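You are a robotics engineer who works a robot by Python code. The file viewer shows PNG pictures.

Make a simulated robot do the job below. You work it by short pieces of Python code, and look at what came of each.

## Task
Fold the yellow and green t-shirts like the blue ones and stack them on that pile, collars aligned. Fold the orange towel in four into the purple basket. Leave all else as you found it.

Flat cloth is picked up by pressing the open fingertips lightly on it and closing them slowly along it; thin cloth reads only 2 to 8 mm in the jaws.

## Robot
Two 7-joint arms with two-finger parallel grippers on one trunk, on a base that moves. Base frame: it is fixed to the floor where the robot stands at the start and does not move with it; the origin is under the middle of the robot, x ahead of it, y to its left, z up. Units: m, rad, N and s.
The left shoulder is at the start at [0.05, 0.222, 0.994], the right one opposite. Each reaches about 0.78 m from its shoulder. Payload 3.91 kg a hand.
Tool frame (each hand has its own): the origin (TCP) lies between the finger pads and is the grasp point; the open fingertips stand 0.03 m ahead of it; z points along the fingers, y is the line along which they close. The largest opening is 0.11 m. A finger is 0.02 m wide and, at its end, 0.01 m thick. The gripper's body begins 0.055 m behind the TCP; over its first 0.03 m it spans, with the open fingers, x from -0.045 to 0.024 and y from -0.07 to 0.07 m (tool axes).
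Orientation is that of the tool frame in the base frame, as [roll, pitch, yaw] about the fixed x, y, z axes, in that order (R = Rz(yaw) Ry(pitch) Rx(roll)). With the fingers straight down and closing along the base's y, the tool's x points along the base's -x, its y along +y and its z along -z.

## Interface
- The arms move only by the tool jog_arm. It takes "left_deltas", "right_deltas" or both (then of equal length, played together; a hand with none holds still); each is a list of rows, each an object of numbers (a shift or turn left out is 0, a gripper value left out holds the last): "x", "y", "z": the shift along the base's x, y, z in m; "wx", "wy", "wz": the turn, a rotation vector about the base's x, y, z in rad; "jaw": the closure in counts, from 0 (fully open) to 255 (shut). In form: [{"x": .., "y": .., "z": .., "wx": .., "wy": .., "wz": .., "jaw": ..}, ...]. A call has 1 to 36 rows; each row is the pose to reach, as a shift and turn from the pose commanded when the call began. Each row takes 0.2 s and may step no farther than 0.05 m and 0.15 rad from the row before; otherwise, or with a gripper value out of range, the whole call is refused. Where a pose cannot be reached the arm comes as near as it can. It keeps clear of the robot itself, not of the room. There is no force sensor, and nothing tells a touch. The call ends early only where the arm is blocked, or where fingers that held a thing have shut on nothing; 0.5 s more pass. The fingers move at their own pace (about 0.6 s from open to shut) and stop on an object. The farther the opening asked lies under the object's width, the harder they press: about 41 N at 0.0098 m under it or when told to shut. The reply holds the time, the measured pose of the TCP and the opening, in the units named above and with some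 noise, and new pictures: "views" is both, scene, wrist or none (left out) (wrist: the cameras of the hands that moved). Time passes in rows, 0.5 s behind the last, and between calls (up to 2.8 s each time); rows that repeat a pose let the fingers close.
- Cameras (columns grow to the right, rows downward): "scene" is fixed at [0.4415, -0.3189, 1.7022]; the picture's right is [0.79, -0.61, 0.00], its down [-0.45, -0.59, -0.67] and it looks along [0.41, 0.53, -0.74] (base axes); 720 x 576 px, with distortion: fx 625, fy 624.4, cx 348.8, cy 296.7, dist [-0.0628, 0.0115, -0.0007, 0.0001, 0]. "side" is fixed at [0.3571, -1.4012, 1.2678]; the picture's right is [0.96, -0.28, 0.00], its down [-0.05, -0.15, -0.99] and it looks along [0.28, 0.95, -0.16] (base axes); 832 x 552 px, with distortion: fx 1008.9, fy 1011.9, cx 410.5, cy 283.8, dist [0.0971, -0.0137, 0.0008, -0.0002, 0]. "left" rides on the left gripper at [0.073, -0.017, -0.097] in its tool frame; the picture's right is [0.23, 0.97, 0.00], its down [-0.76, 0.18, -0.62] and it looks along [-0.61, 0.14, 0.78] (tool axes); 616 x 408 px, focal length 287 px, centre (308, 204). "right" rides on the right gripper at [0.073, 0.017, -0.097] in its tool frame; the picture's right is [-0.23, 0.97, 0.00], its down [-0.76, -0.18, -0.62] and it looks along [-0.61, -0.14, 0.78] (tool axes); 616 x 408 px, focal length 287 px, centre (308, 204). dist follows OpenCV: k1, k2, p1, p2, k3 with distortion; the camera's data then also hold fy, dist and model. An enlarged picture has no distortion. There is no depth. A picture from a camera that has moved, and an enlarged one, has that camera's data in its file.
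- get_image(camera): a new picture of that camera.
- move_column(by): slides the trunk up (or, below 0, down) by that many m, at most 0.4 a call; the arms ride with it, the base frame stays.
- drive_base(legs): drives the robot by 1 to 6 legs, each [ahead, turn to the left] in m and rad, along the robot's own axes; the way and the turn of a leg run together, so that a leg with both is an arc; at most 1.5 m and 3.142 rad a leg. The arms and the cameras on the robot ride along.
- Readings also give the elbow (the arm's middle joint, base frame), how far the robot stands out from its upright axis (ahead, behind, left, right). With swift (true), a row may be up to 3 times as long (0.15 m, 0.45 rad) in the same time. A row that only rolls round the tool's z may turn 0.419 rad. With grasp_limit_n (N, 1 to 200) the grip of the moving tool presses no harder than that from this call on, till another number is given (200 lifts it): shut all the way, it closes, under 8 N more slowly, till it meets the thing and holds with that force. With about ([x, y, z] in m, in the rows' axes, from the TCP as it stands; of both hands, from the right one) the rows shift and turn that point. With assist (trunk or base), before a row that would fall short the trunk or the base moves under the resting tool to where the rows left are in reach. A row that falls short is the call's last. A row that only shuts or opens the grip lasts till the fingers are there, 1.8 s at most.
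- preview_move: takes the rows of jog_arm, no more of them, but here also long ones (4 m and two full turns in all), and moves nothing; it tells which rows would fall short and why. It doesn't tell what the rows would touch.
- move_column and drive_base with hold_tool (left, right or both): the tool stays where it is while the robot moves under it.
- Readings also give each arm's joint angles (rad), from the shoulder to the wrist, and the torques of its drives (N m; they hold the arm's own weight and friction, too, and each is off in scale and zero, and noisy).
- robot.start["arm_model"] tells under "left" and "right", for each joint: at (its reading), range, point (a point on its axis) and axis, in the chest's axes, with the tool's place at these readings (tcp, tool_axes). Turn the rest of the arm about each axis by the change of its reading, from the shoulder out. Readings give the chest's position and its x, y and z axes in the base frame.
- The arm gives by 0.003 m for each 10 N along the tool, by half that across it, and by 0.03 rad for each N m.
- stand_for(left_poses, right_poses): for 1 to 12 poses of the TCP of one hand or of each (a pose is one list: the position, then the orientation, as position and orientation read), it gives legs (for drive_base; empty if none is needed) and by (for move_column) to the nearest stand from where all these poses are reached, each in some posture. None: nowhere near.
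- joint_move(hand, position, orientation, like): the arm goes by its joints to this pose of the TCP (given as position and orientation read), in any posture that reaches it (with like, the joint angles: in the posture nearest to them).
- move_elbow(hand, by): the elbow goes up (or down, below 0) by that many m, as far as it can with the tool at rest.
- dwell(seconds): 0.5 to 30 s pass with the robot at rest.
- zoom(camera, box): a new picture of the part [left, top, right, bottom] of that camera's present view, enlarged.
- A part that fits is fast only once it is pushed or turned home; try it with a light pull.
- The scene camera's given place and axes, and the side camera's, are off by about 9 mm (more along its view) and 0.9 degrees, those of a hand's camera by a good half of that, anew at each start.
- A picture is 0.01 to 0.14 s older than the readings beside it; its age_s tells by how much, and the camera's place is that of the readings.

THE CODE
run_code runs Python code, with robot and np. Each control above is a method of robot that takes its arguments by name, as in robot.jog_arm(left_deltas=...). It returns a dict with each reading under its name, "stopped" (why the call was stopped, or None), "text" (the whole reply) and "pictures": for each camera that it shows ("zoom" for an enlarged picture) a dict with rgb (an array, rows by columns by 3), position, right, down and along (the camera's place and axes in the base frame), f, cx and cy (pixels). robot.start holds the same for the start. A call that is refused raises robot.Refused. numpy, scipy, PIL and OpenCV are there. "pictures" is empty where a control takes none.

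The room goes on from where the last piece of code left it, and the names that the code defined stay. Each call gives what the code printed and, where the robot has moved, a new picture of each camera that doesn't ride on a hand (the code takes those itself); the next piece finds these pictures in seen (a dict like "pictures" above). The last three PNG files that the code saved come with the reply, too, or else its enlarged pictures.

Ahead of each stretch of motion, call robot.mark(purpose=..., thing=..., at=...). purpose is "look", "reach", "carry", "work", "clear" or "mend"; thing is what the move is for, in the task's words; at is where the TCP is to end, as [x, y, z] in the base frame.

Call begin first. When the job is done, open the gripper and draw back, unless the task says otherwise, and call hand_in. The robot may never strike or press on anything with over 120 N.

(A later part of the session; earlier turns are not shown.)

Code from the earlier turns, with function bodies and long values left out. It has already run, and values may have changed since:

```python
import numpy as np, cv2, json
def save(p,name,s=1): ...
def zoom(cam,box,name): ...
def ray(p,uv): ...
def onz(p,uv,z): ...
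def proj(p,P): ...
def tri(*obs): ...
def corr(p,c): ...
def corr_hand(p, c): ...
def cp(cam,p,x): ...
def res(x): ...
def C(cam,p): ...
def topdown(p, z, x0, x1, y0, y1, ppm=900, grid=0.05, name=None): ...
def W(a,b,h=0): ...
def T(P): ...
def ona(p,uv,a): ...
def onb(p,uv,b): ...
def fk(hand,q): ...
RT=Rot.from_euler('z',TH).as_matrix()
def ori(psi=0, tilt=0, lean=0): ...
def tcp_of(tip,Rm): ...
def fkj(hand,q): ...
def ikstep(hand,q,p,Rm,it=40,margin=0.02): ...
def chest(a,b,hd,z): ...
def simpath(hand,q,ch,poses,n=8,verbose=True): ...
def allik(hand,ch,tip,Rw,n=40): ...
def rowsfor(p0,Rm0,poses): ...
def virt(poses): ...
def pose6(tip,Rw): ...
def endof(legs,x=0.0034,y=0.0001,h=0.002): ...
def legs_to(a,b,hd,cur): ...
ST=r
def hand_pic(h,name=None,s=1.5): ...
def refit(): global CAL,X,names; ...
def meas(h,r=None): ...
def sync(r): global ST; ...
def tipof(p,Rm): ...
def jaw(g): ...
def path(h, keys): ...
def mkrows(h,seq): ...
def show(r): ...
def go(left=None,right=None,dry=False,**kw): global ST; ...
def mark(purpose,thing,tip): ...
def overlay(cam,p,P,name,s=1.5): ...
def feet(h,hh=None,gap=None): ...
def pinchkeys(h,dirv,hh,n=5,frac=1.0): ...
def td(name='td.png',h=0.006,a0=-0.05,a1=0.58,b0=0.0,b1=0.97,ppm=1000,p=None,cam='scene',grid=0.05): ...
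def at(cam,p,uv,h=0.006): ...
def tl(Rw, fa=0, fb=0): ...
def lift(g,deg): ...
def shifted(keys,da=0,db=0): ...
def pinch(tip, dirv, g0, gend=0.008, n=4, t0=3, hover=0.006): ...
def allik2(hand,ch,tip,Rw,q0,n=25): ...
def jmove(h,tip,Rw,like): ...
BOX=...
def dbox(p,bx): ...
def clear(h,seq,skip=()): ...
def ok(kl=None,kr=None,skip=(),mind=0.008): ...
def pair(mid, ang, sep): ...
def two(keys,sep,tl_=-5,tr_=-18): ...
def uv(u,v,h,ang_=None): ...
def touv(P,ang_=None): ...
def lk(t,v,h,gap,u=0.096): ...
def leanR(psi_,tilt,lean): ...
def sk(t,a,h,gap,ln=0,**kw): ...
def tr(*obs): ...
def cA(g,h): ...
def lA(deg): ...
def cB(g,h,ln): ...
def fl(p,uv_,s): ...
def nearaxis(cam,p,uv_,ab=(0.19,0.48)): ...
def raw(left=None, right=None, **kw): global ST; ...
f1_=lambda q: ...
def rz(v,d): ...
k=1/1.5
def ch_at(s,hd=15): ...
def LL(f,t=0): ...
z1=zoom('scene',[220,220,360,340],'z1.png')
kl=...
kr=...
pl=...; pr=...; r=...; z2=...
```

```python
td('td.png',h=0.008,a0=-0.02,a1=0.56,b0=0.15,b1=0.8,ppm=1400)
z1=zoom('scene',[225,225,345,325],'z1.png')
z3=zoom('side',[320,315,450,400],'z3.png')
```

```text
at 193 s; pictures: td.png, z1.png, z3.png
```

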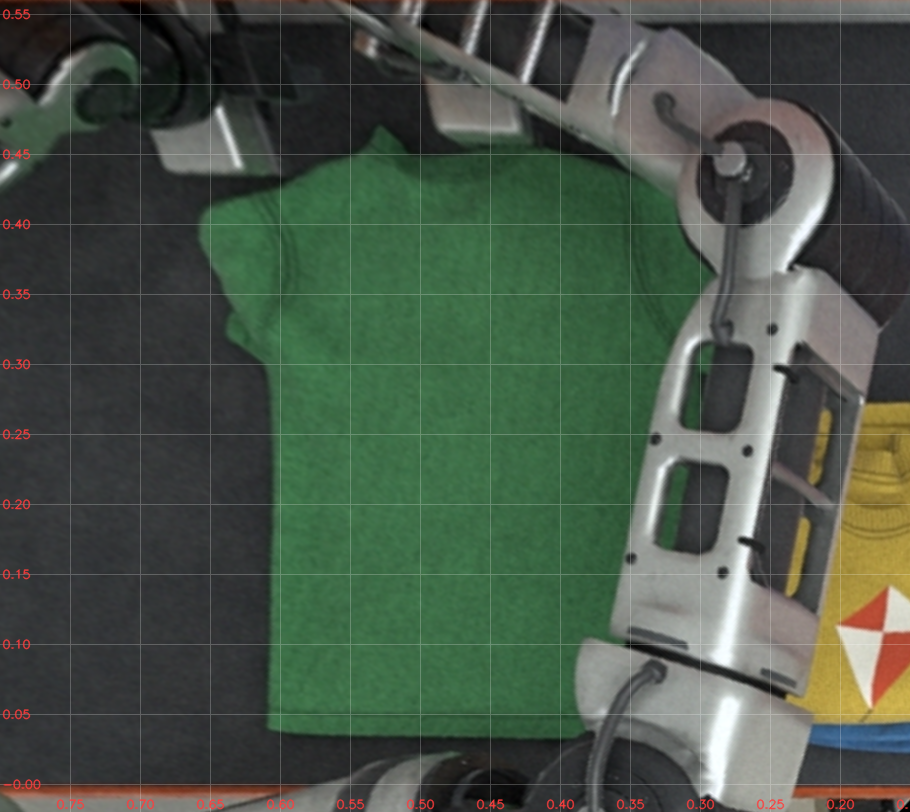

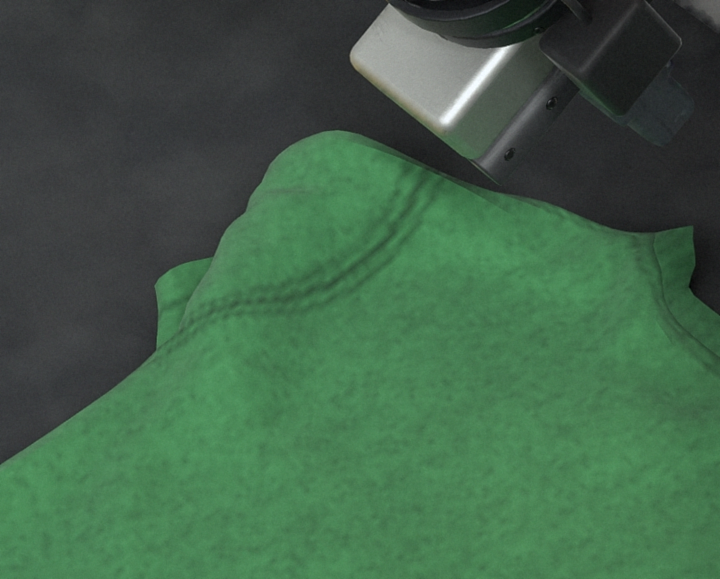

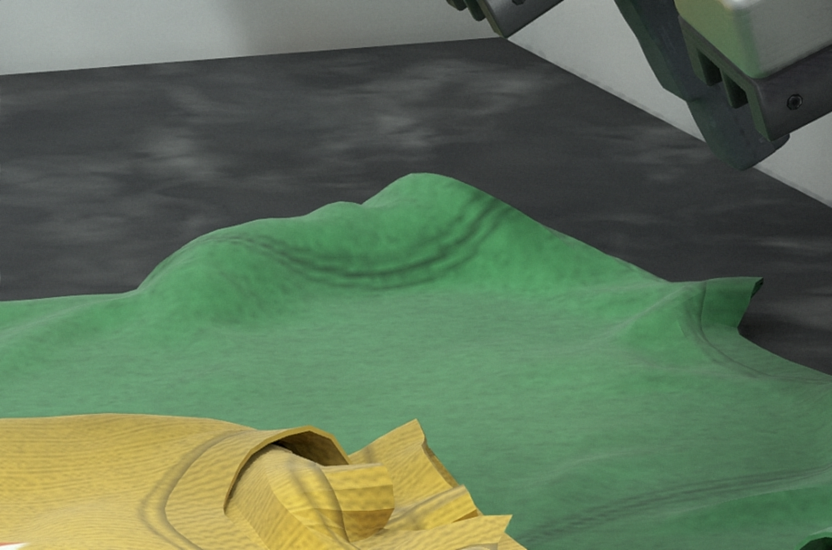

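```python
print('colR',at('right',pr,(400*k,147*k),0.012),tr(('right',pr,(400*k,147*k)),('side',z2,(580,293))))
print('shR',at('right',pr,(378*k,380*k),0.008))
print('colL',tr(('left',pl,(396*k,252*k)),('scene',z1,(692,228))),tr(('scene',z1,(692,228)),('side',z3,(760,279))))
print('shL',tr(('scene',z1,(438,176)),('side',z3,(503,205))))
print('peak',tr(('scene',z1,(330,131)),('side',z3,(420,174))))
print('bump2',tr(('scene',z1,(250,200)),('side',z3,(340,203))))
print('armpit',tr(('scene',z1,(157,348)),('side',z3,(140,290))))
print('cuffcorner',at('scene',z1,(156,280),0.008),at('scene',z1,(210,258),0.008))
c0=(np.array(ST['chest position']),np.array(ST['chest axes']).T)
qL=np.array(ST['left_joint angles']); qR=np.array(ST['right_joint angles'])
for p_ in(0,-180):
    print('psi',p_)
    simpath('left',qL,c0,[((0.42,0.62,0.07),tl(ori(-45 if p_==0 else -135),15)),((0.36,0.63,0.01),tl(ori(p_),5)),((0.36,0.55,0.07),tl(ori(p_),10)),((0.36,0.47,0.02),tl(ori(p_),10)),((0.36,0.41,0.02),tl(ori(p_),10,-10))])
    simpath('right',qR,c0,[((0.3,0.42,0.06),LL(15,-15)),((0.15,0.5,0.07),tl(ori(-45 if p_==0 else -135),0,10)),((0.06,0.60,0.01),tl(ori(p_),0,5)),((0.06,0.535,0.07),tl(ori(p_),0,5)),((0.06,0.47,0.02),tl(ori(p_),0,0))])
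```

```text
colR [0.466 0.43  0.012] (array([0.467, 0.43 , 0.006]), [0.0002, 0.0002])
shR [0.43  0.338 0.008]
colL (array([0.465, 0.522, 0.014]), [0.0001, 0.0001]) (array([0.463, 0.519, 0.018]), [0.0004, 0.0004])
shL (array([0.408, 0.589, 0.03 ]), [0.0009, 0.0009])
peak (array([0.395, 0.631, 0.032]), [0.0003, 0.0003])
bump2 (array([0.364, 0.63 , 0.024]), [0.0052, 0.0052])
armpit (array([0.299, 0.609, 0.009]), [0.001, 0.001])
cuffcorner [0.319 0.636 0.008] [0.339 0.631 0.008]
psi 0
l [0.42 0.62 0.07] err 0.000 q [ 1.74  0.2  -2.01  0.97  1.83 -1.11 -0.32] elb [0.1  0.72 0.34] maxb 0.72 wr [0.36 0.62 0.28]
l [0.36 0.63 0.01] err 0.000 q [ 1.71  0.26 -2.11  1.11  1.89 -1.12  0.5 ] elb [0.09 0.74 0.33] maxb 0.74 wr [0.34 0.63 0.23]
l [0.36 0.55 0.07] err 0.000 q [ 1.85  0.16 -2.08  1.25  1.88 -1.11  0.73] elb [0.1  0.71 0.37] maxb 0.74 wr [0.32 0.55 0.29]
l [0.36 0.47 0.02] err 0.000 q [ 1.74 -0.06 -2.1   1.13  1.84 -1.06  0.85] elb [0.12 0.65 0.34] maxb 0.70 wr [0.32 0.47 0.24]
l [0.36 0.41 0.02] err 0.000 q [ 1.68 -0.1  -2.01  1.07  1.89 -0.99  0.83] elb [0.12 0.64 0.32] maxb 0.65 wr [0.32 0.45 0.23]
r [0.3  0.42 0.06] err 0.000 q [ 1.66  0.66 -1.79  1.97 -1.84  1.14  0.05] elb [0.22 0.08 0.32] maxb 0.10 wr [0.25 0.36 0.27]
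r [0.15 0.5  0.07] err 0.000 q [ 1.7   0.28 -1.73  1.99 -1.58  1.25 -0.38] elb [0.24 0.19 0.33] maxb 0.19 wr [0.15 0.46 0.29]
r [0.06 0.6  0.01] err 0.000 q [ 1.59 -0.23 -1.81  1.65 -1.62  1.25 -0.99] elb [0.19 0.33 0.3 ] maxb 0.33 wr [0.06 0.58 0.23]
r [0.06 0.54 0.07] err 0.000 q [ 1.72 -0.03 -1.7   1.96 -1.54  1.33 -0.9 ] elb [0.22 0.28 0.34] maxb 0.33 wr [0.06 0.52 0.29]
r [0.06 0.47 0.02] err 0.000 q [ 1.66  0.07 -1.84  2.12 -1.63  1.3  -0.84] elb [0.23 0.25 0.32] maxb 0.28 wr [0.06 0.47 0.24]
psi -180
l [0.42 0.62 0.07] err 0.000 q [ 1.73  0.2  -1.97  0.97  1.79 -1.13 -1.88] elb [0.1  0.72 0.34] maxb 0.72 wr [0.36 0.62 0.28]
l [0.36 0.63 0.01] err 0.000 q [ 1.65  0.29 -1.98  1.11  1.77 -1.19 -2.63] elb [0.09 0.75 0.31] maxb 0.75 wr [0.34 0.63 0.23]
l [0.36 0.55 0.07] err 0.000 q [ 1.77  0.2  -1.94  1.25  1.75 -1.2  -2.39] elb [0.1  0.72 0.35] maxb 0.74 wr [0.32 0.55 0.29]
l [0.36 0.47 0.02] err 0.000 q [ 1.67 -0.02 -1.97  1.13  1.71 -1.14 -2.27] elb [0.12 0.66 0.32] maxb 0.71 wr [0.32 0.47 0.24]
l [0.36 0.41 0.02] err 0.000 q [ 1.61 -0.07 -1.89  1.07  1.75 -1.06 -2.29] elb [0.12 0.64 0.3 ] maxb 0.66 wr [0.32 0.45 0.23]
r [0.3  0.42 0.06] err 0.000 q [ 1.66  0.66 -1.79  1.97 -1.84  1.14  0.05] elb [0.22 0.08 0.32] maxb 0.10 wr [0.25 0.36 0.27]
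r [0.15 0.5  0.07] err 0.000 q [ 1.62  0.29 -1.65  1.99 -1.62  1.33  1.18] elb [0.24 0.19 0.31] maxb 0.19 wr [0.15 0.46 0.29]
r [0.06 0.6  0.01] err 0.000 q [ 1.48 -0.21 -1.73  1.65 -1.71  1.36  2.15] elb [0.2  0.33 0.27] maxb 0.33 wr [0.06 0.58 0.23]
r [0.06 0.54 0.07] err 0.000 q [ 1.6  -0.02 -1.62  1.96 -1.62  1.45  2.24] elb [0.22 0.28 0.3 ] maxb 0.32 wr [0.06 0.52 0.29]
r [0.06 0.47 0.02] err 0.000 q [ 1.53  0.1  -1.75  2.12 -1.7   1.43  2.29] elb [0.23 0.24 0.28] maxb 0.27 wr [0.06 0.47 0.24]
at 193 s; pictures: none, as the robot has not moved
```

```python
mark('reach','green t-shirt',(0.06,0.585,0.04))
r=robot.move_elbow(hand='right',by=-0.06); sync(r); show(r)
kl=[(4,(0.42,0.61,0.058),LL(20),0.03),(8,(0.34,0.65,0.055),LL(8),0.04)]
kr=[(4,(0.36,0.42,0.05),LL(18,-12),0.0),(9,(0.19,0.49,0.055),tl(ori(-50),8,8),0.02),(16,(0.06,0.584,0.04),tl(ori(0),0,0),0.037)]
print(ok(kl,kr))
```

```text
t 194.2 stopped None
left tip [0.4699 0.5452 0.0519] cmd [0.4699 0.5452 0.0519] gap 0.0 elb [0.12 0.67 0.33] q [ 1.7   0.   -2.09  0.93  1.58 -0.86 -0.78] tq [10.36, -0.66, 5.41, -3.33, -0.32, 0.3, 0.06]
right tip [0.4742 0.4006 0.0483] cmd [0.4742 0.4006 0.0483] gap 0.0 elb [0.23 0.11 0.24] q [ 1.32  0.55 -1.35  1.33 -1.98  1.19 -0.57] tq [15.45, 1.04, 5.15, 2.6, -0.07, -0.58, 0.27]
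chest [-0.164  0.378  0.298]
left near {'shelf': (0.024, 'fore', 5), 'brL': (-0.023, 'wrist', 7)}
False
at 194 s; pictures: scene, side
```

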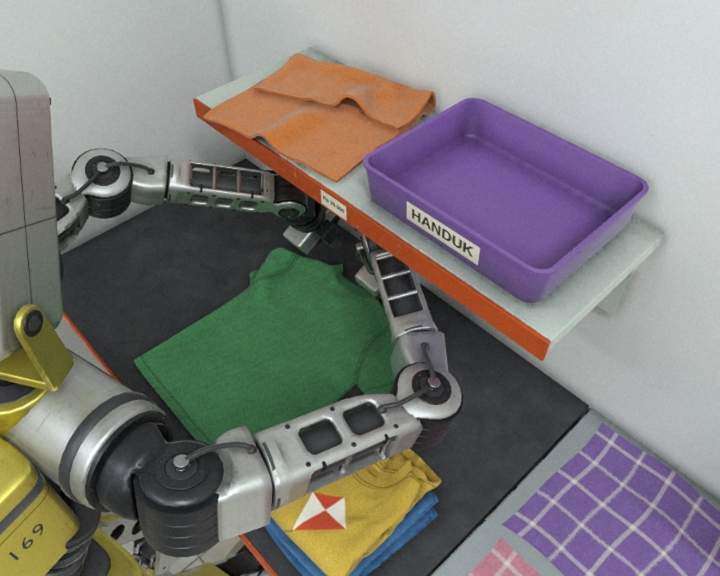

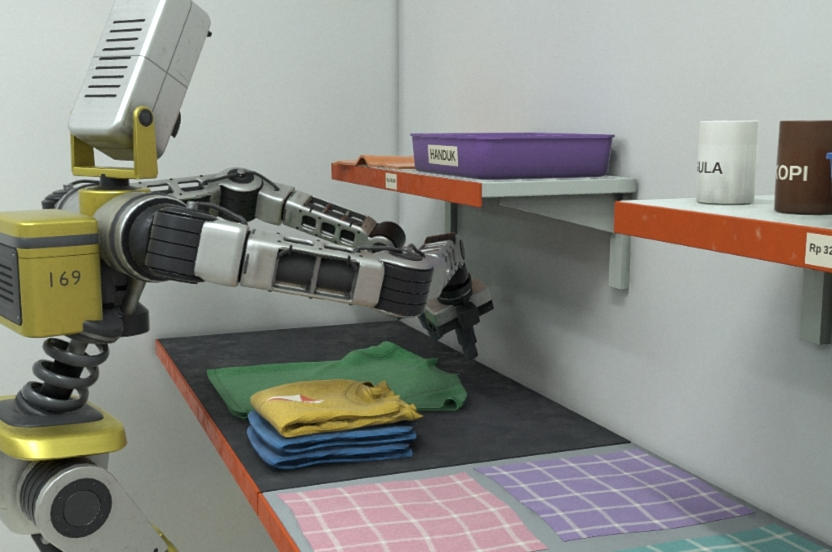

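```python
zb=zoom('side',[470,170,660,300],'zb.png')
zb2=zoom('side',[325,150,485,256],'zb2.png')
```

```text
at 194 s; pictures: zb.png, zb2.png
```

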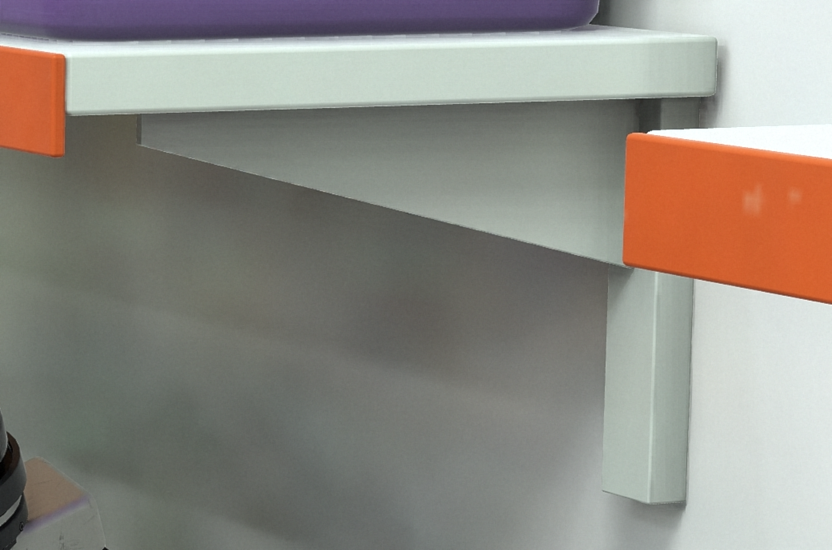

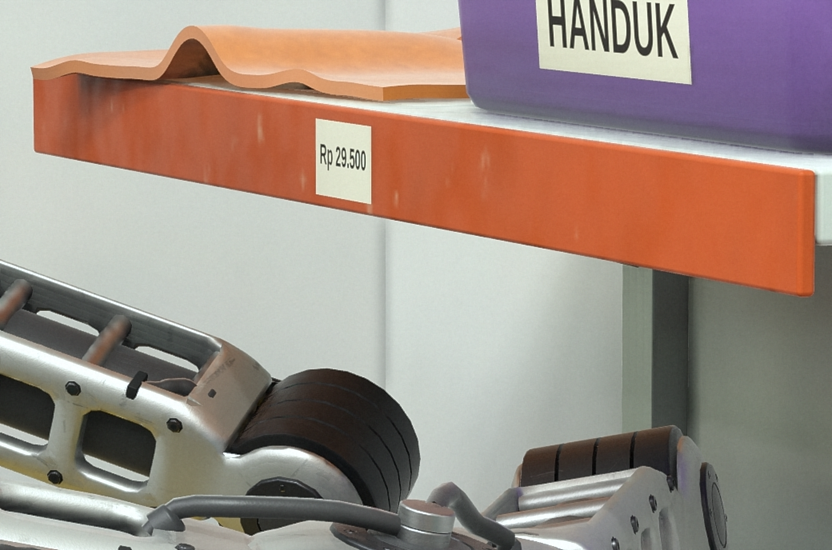

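```python
cz=C('side',zb)
print(onb(cz,(140,146),0.04).round(3),onb(cz,(610,263),0.04).round(3),onb(cz,(62,155),0.012).round(3),onb(cz,(650,503),0.03).round(3))
for nm,(b0,b1) in(('brL',(0.62,0.67)),('brR',(0.015,0.06))):
    BOX.pop(nm,None)
    for i,(a0,h0) in enumerate([(0.335,0.338),(0.385,0.327),(0.435,0.316),(0.485,0.305)]):
        BOX[nm+str(i)]=((a0,b0,h0),(0.56,b1,0.36))
kl=[(4,(0.42,0.61,0.056),LL(24),0.03),(8,(0.34,0.65,0.052),LL(14),0.04)]
if ok(kl,kr):
    r=go(kl,kr)
    pl=hand_pic('left','l.png'); pr=hand_pic('right','r.png')
    z1=zoom('scene',[225,225,345,325],'z1.png')
```

```text
[0.348 0.04  0.351] [0.526 0.04  0.305] [0.307 0.012 0.351] [0.539 0.03  0.223]
left near {'shelf': (0.034, 'fore', 5), 'brL0': (0.026, 'wrist', 6), 'brL1': (0.037, 'wrist', 3)}
t 198.0 stopped None
left tip [0.3408 0.6496 0.0517] cmd [0.34  0.65  0.052] gap 0.0401 elb [0.05 0.79 0.36] q [ 1.84  0.47 -2.09  1.46  1.7  -1.02 -0.89] tq [9.39, -0.47, 7.53, -2.3, -0.11, 0.17, 0.02]
right tip [0.0604 0.5836 0.0394] cmd [0.06  0.584 0.04 ] gap 0.0381 elb [0.19 0.33 0.25] q [ 1.4  -0.21 -1.56  1.65 -1.74  1.62 -1.03] tq [9.93, 0.02, 5.49, 2.38, 0.11, -0.17, 0.23]
chest [-0.164  0.377  0.296]
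at 198 s; pictures: scene, side, l.png, r.png, z1.png
```

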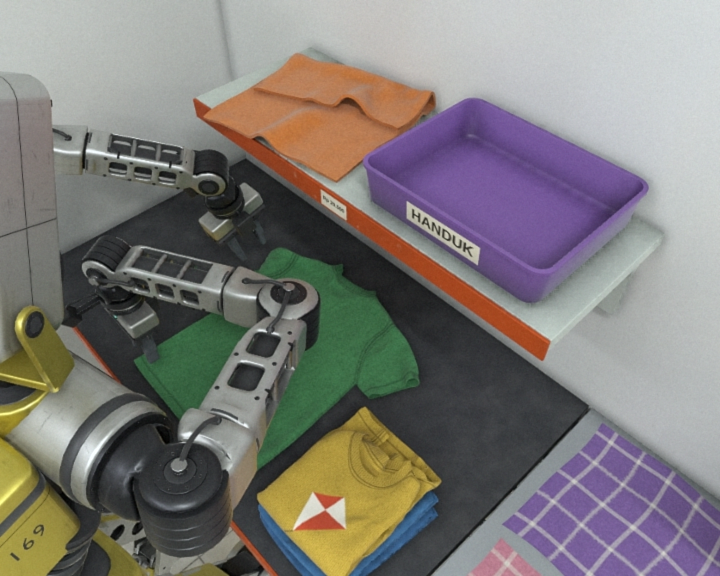

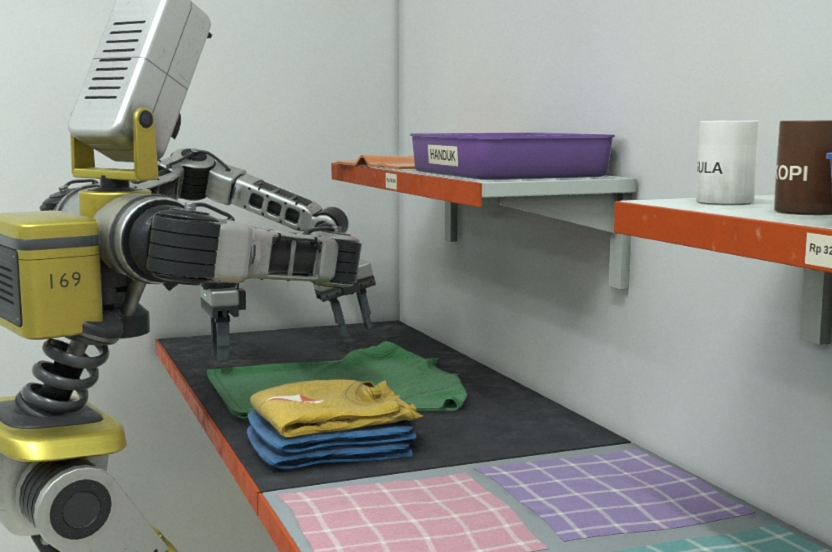

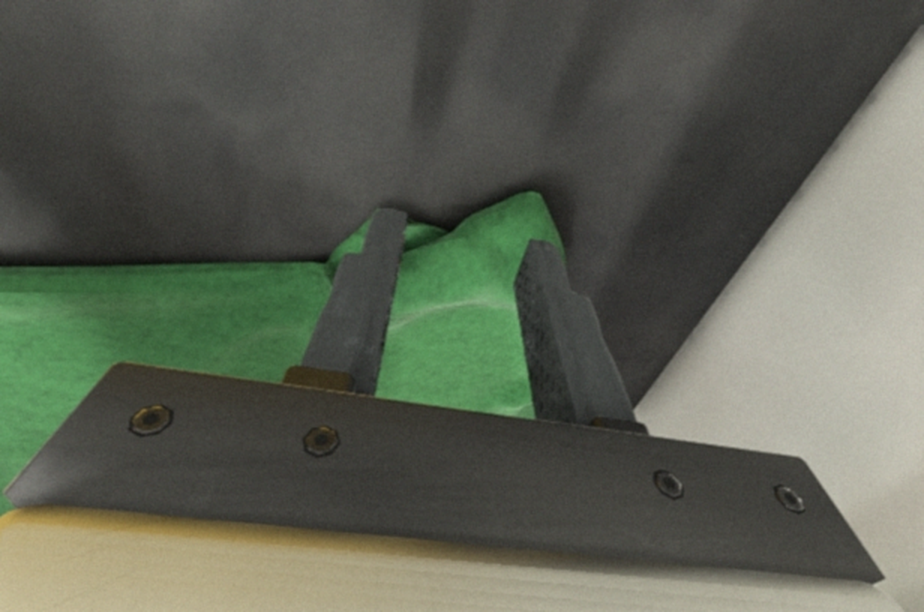

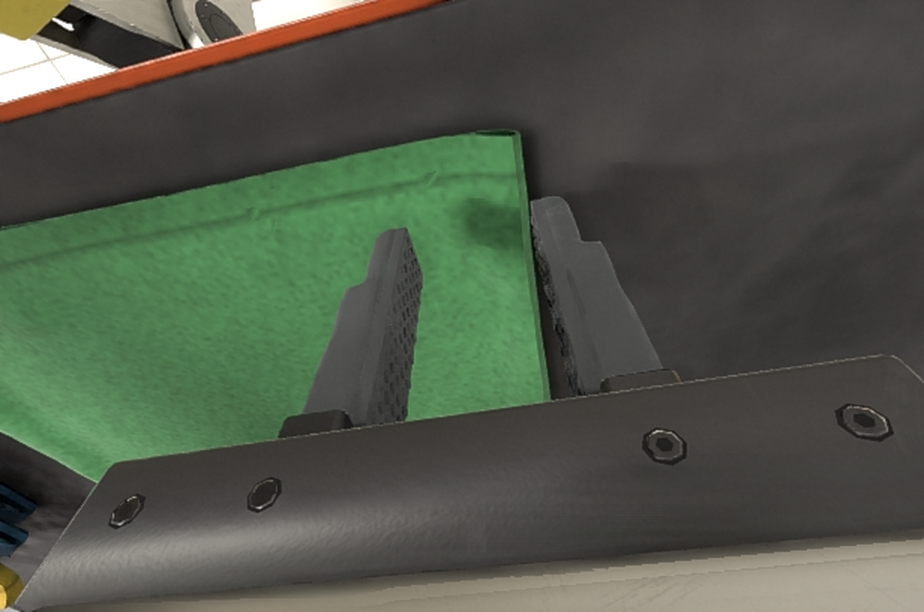

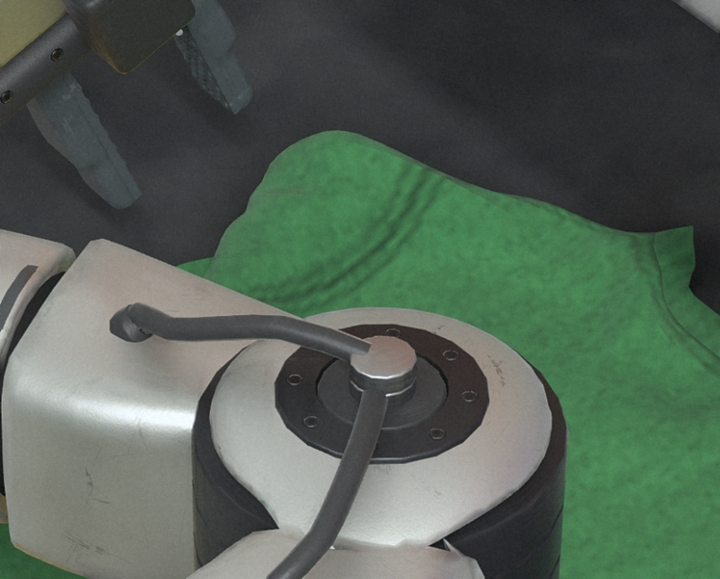

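```python
zl=zoom('left',[195,100,405,240],'zl.png')
td('td.png',h=0.012,a0=0.24,a1=0.46,b0=0.52,b1=0.72,ppm=4000,p=pl,cam='left',grid=0.02)
print('hem corner',at('right',pr,(519*k,131*k),0.008),at('right',pr,(548*k,395*k),0.006),at('right',pr,(5*k,229*k),0.006))
print('peak',tr(('left',pl,(532*k,194*k)),('scene',z1,(300,140))))
```

```text
hem corner [0.04  0.604 0.008] [0.187 0.6   0.006] [0.033 0.392 0.006]
peak (array([0.39 , 0.652, 0.009]), [0.0062, 0.0062])
at 198 s; pictures: zl.png, td.png
```

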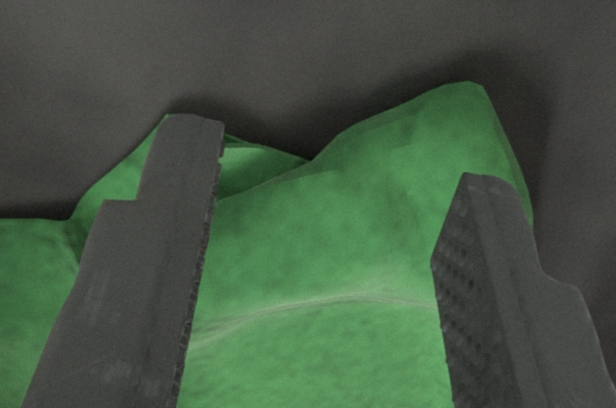

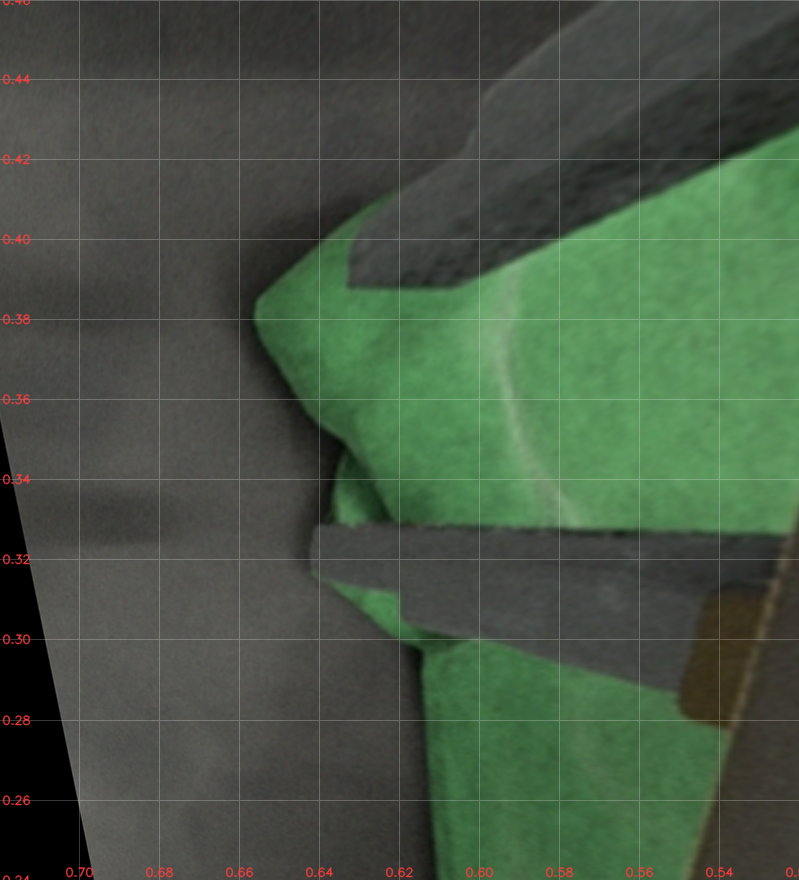

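```python
pL=np.array([0.378,0.636,0.0098]); pR=np.array([0.062,0.581,0.0053])
kl=[(6,(0.365,0.645,0.05),tl(ori(-42),10),0.04),(11,pL+[0,0,0.033],ori(0,8),0.04)]+pinch(pL,(0,-1),0.04,gend=0.008,n=4,t0=14,hover=0.008)
kr=[(10,(0.061,0.583,0.038),None,0.036)]+pinch(pR,(0,-1),0.036,gend=0.006,n=4,t0=14)
if ok(kl,kr):
    mark('reach','green t-shirt',pL)
    r=go(kl,kr)
    pl=hand_pic('left','l.png'); pr=hand_pic('right','r.png')
```

```text
left near {'shelf': (0.026, 'fore', 8), 'brL0': (0.02, 'wrist', 7), 'brL1': (0.023, 'wrist', 10)}
t 202.3 stopped None
left tip [0.3784 0.6199 0.0105] cmd [0.378  0.62   0.0098] gap 0.0037 elb [0.1  0.73 0.33] q [ 1.71  0.21 -2.13  1.06  1.9  -1.07  0.5 ] tq [9.48, -0.34, 5.7, -2.56, 0.08, 0.17, 0.02]
right tip [0.0617 0.5668 0.0065] cmd [0.062  0.566  0.0053] gap 0.0041 elb [0.2  0.31 0.23] q [ 1.35 -0.15 -1.64  1.71 -1.8   1.57 -1.01] tq [9.93, -0.13, 4.84, 2.11, 0.19, 0.04, 0.23]
chest [-0.164  0.377  0.296]
at 202 s; pictures: scene, side, l.png, r.png
```

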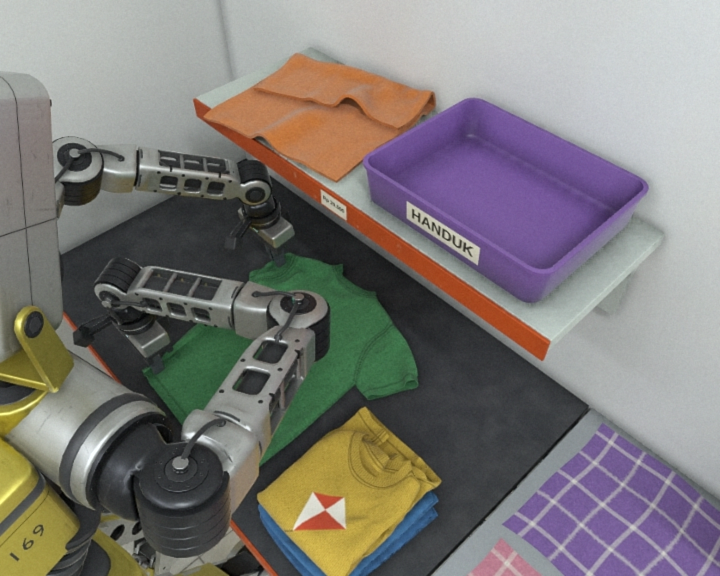

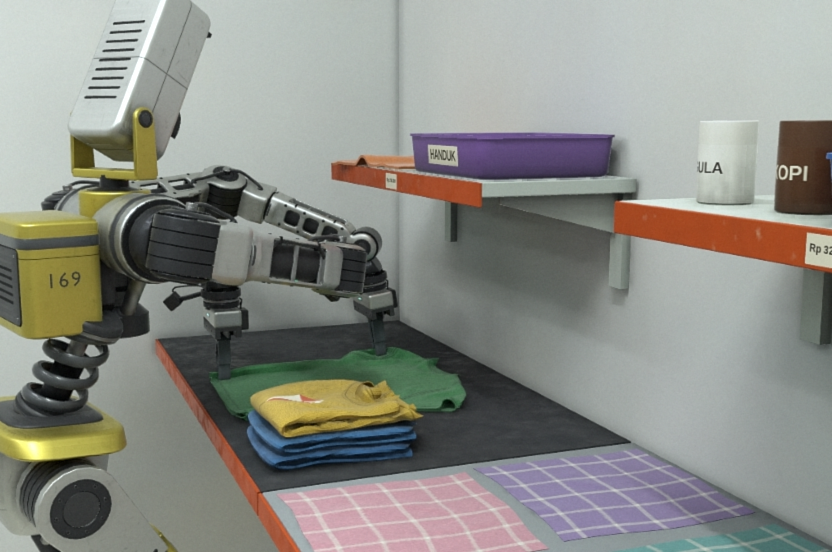

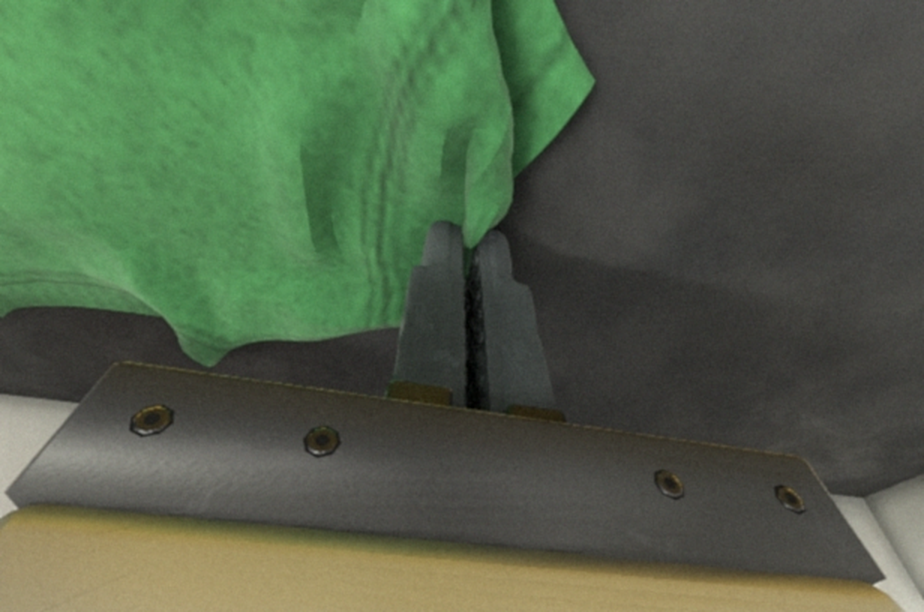

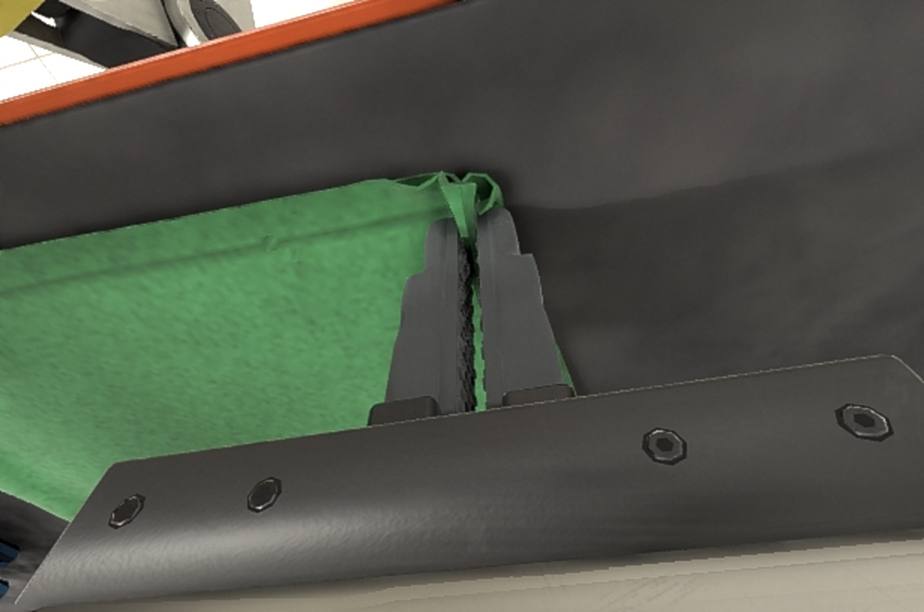

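```python
kl=[(2,(0.378,0.608,0.038),ori(0,12),None),(5,(0.379,0.558,0.064),tl(ori(0,17),0,5),None),(8,(0.381,0.508,0.045),tl(ori(0,15),0,12),None),(11,(0.382,0.488,0.024),tl(ori(0,14),0,15),None)]
kr=[(2,(0.062,0.561,0.022),ori(0,0),None),(5,(0.062,0.535,0.04),tl(ori(0),0,8),None),(8,(0.063,0.511,0.03),tl(ori(0),0,16),None),(11,(0.064,0.501,0.019),tl(ori(0),0,20),None)]
if ok(kl,kr):
    mark('work','green t-shirt',(0.382,0.488,0.024))
    r=go(kl,kr)
    pl=hand_pic('left','l.png'); pr=hand_pic('right','r.png')
    z2=zoom('side',[190,290,480,450],'z2.png')
```

```text
left near {'shelf': (0.021, 'fore', 5), 'brL0': (0.029, 'wrist', 3)}
t 204.9 stopped None
left tip [0.3822 0.4875 0.0245] cmd [0.382 0.488 0.024] gap 0.0037 elb [0.12 0.61 0.33] q [ 1.71 -0.19 -2.11  0.98  1.63 -1.23  0.89] tq [9.73, 0.47, 4.89, -2.63, -0.36, 0.04, 0.04]
right tip [0.064  0.5005 0.0193] cmd [0.064 0.501 0.019] gap 0.0041 elb [0.23 0.19 0.21] q [ 1.27  0.28 -1.63  2.26 -2.1   1.37 -0.89] tq [9.54, 0.05, 4.46, 3.16, -0.07, -0.29, 0.23]
chest [-0.164  0.378  0.298]
at 206 s; pictures: scene, side, l.png, r.png, z2.png
```

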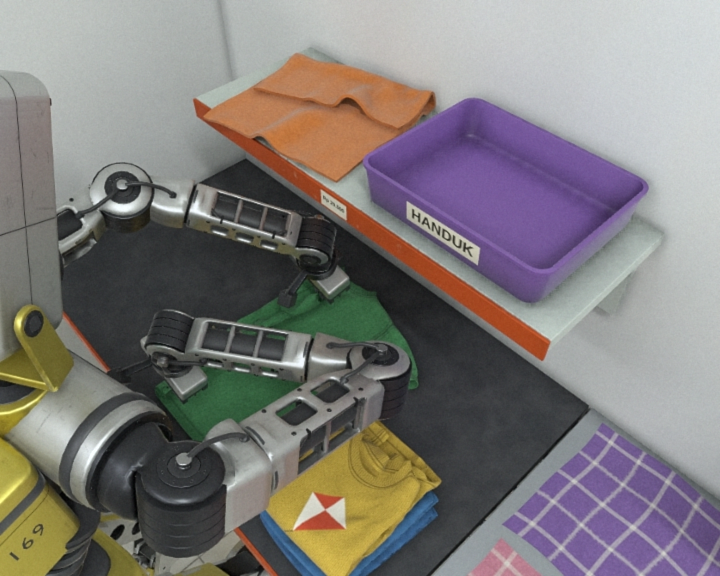

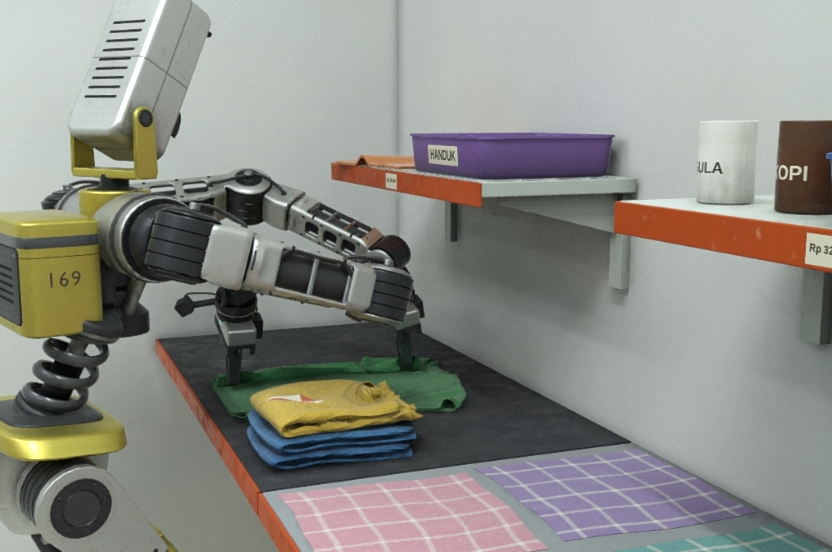

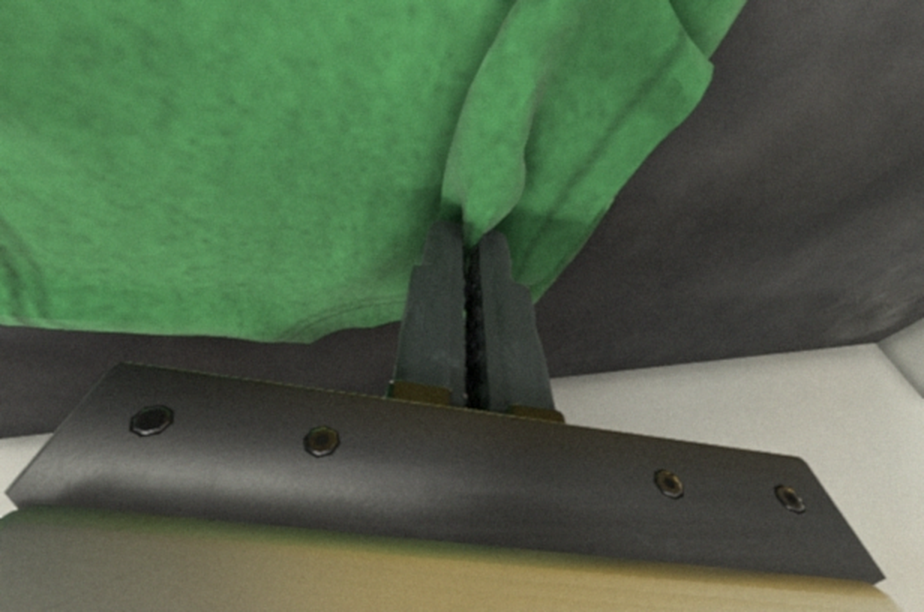

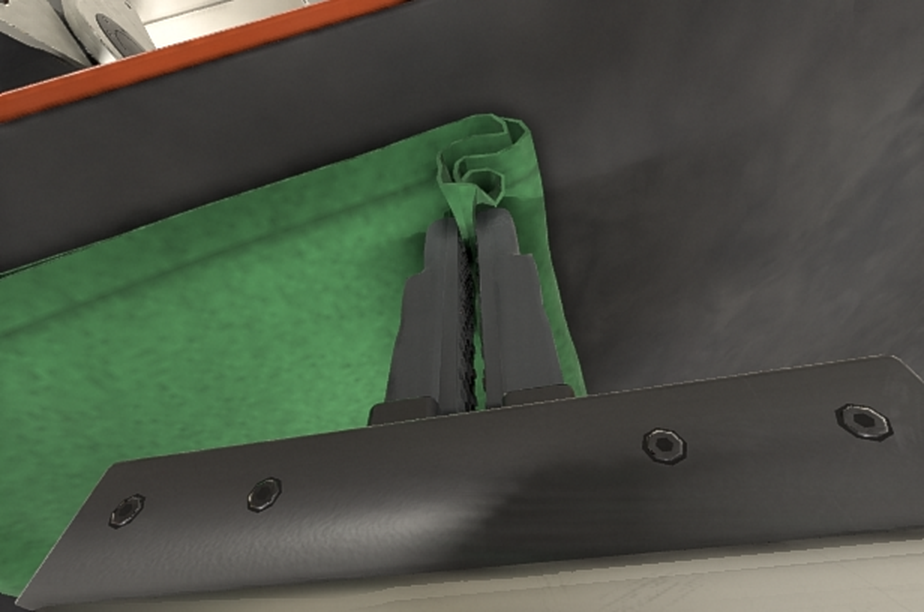

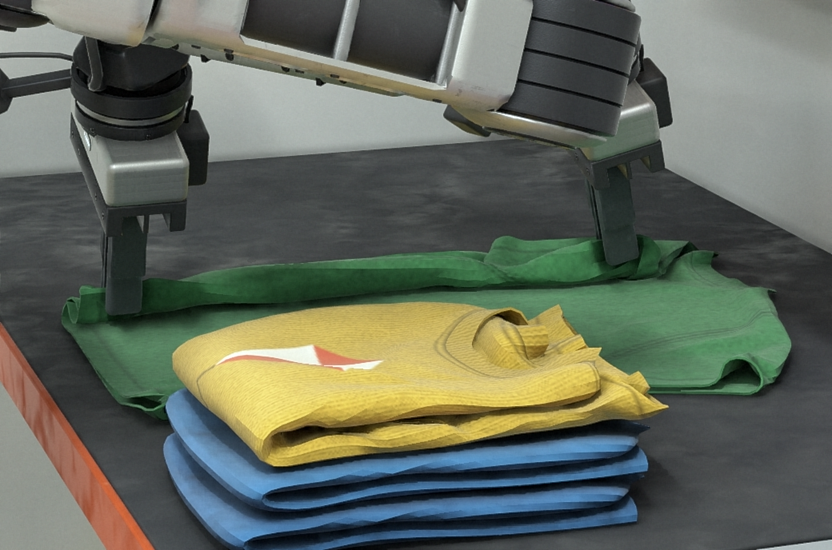

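```python
show(ST)
pl=hand_pic('left'); pr=hand_pic('right')
td('td.png',h=0.012,a0=-0.02,a1=0.56,b0=0.15,b1=0.8,ppm=1400)
td('td1.png',h=0.018,a0=0.26,a1=0.50,b0=0.38,b1=0.62,ppm=3300,p=pl,cam='left',grid=0.02)
td('td2.png',h=0.014,a0=0.0,a1=0.20,b0=0.38,b1=0.60,ppm=3600,p=pr,cam='right',grid=0.02)
```

```text
t 204.9 stopped None
left tip [0.3822 0.4875 0.0245] cmd [0.382 0.488 0.024] gap 0.0037 elb [0.12 0.61 0.33] q [ 1.71 -0.19 -2.11  0.98  1.63 -1.23  0.89] tq [9.73, 0.47, 4.89, -2.63, -0.36, 0.04, 0.04]
right tip [0.064  0.5005 0.0193] cmd [0.064 0.501 0.019] gap 0.0041 elb [0.23 0.19 0.21] q [ 1.27  0.28 -1.63  2.26 -2.1   1.37 -0.89] tq [9.54, 0.05, 4.46, 3.16, -0.07, -0.29, 0.23]
chest [-0.164  0.378  0.298]
at 206 s; pictures: td.png, td1.png, td2.png
```

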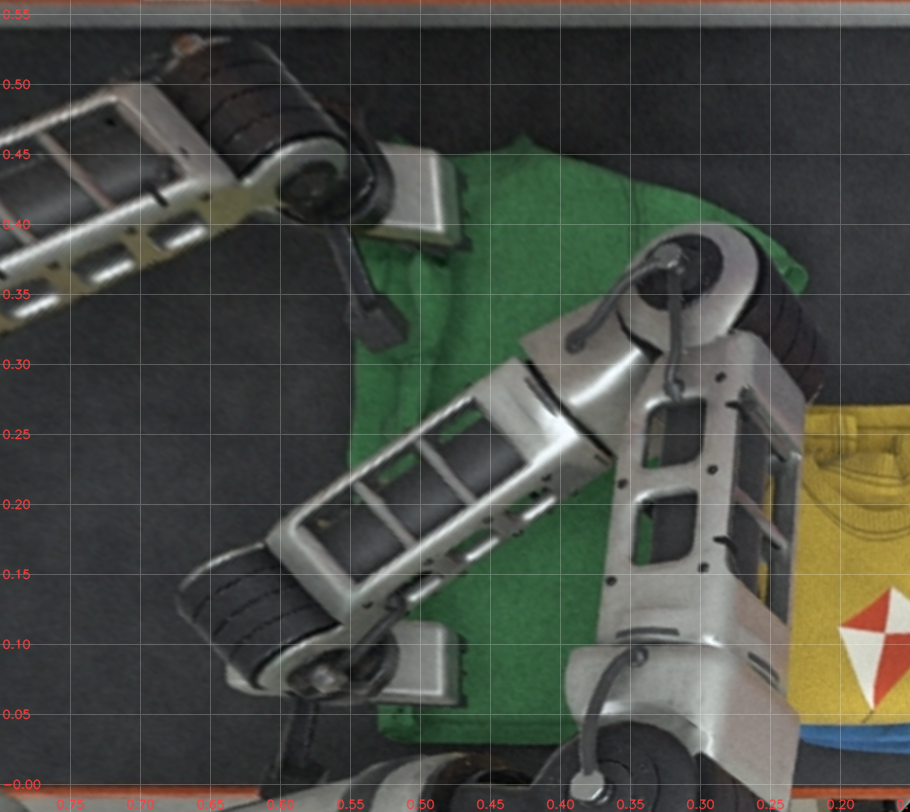

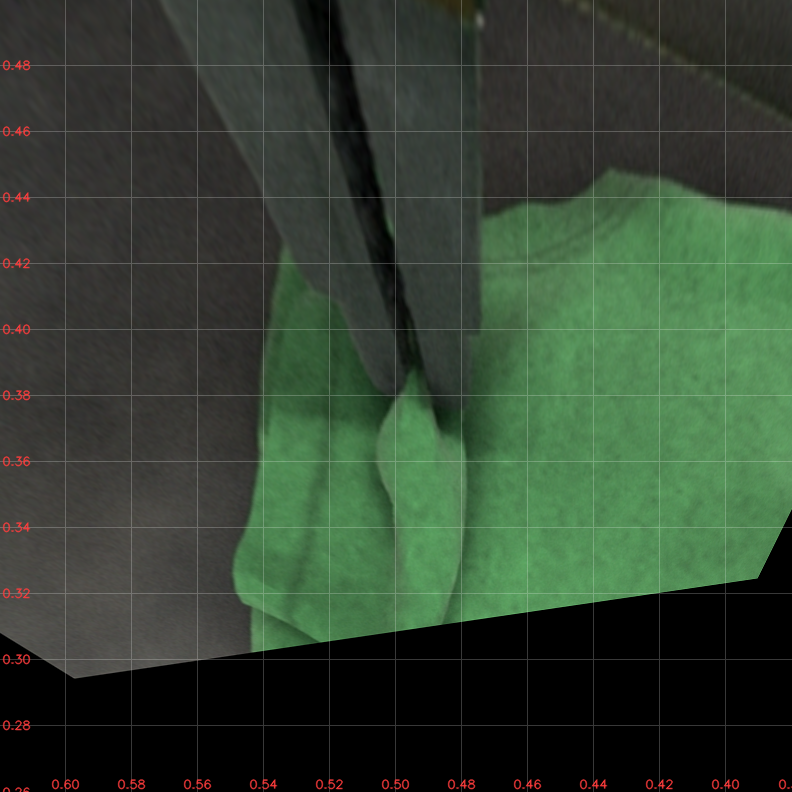

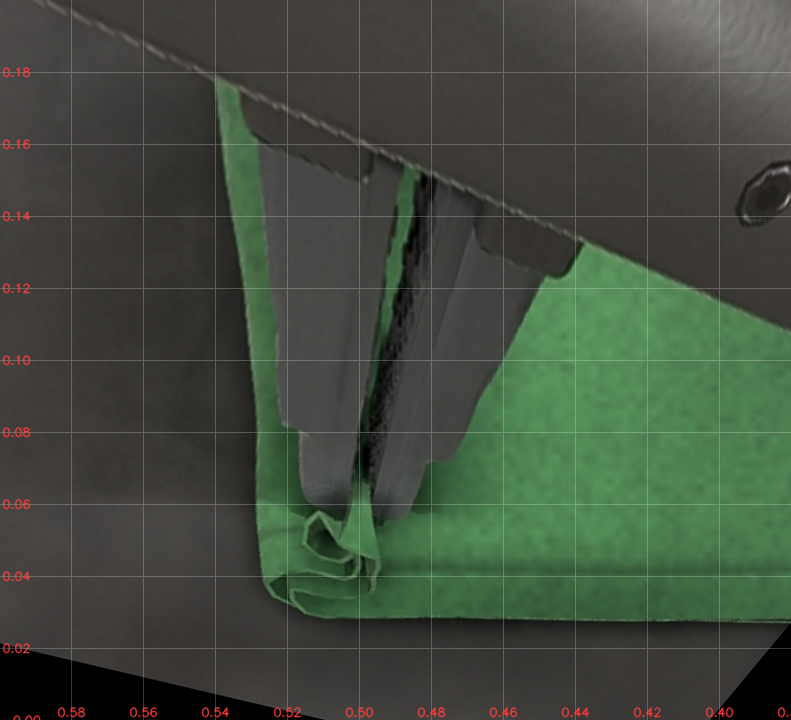

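```python
kl=[(2,(0.381,0.503,0.036),tl(ori(0,14),0,9),None),(4,(0.38,0.522,0.034),tl(ori(0,14),0,3),None),(6,(0.38,0.527,0.026),ori(0,13),None),(8,(0.38,0.527,0.028),None,0.03),(11,(0.36,0.55,0.06),ori(0,15),0.036)]
kr=[(2,(0.064,0.502,0.019),tl(ori(0),0,12),0.02),(4,(0.064,0.501,0.0175),tl(ori(0),0,3),0.042),(7,(0.064,0.465,0.0155),tl(ori(0),0,0),0.04),(10,(0.064,0.428,0.0138),None,0.036),(12,(0.066,0.418,0.05),None,None)]
if ok(kl,kr):
    mark('work','green t-shirt',(0.066,0.418,0.05))
    r=go(kl,kr)
    pl=hand_pic('left','l.png'); pr=hand_pic('right','r.png')
    z2=zoom('side',[190,290,480,450],'z2.png')
```

```text
left near {'shelf': (0.027, 'wrist', 11)}
t 209.1 stopped None
left tip [0.3597 0.55   0.0606] cmd [0.36 0.55 0.06] gap 0.0343 elb [0.09 0.73 0.36] q [ 1.8   0.23 -2.01  1.36  1.68 -1.07  0.86] tq [9.52, -0.51, 7.43, -2.72, -0.03, 0.08, 0.0]
right tip [0.0657 0.4173 0.0497] cmd [0.066 0.418 0.05 ] gap 0.036 elb [0.24 0.19 0.25] q [ 1.41  0.3  -1.57  2.31 -1.71  1.64 -0.87] tq [10.04, 0.03, 4.38, 1.77, 0.14, -0.06, 0.21]
chest [-0.164  0.377  0.298]
at 209 s; pictures: scene, side, l.png, r.png, z2.png
```

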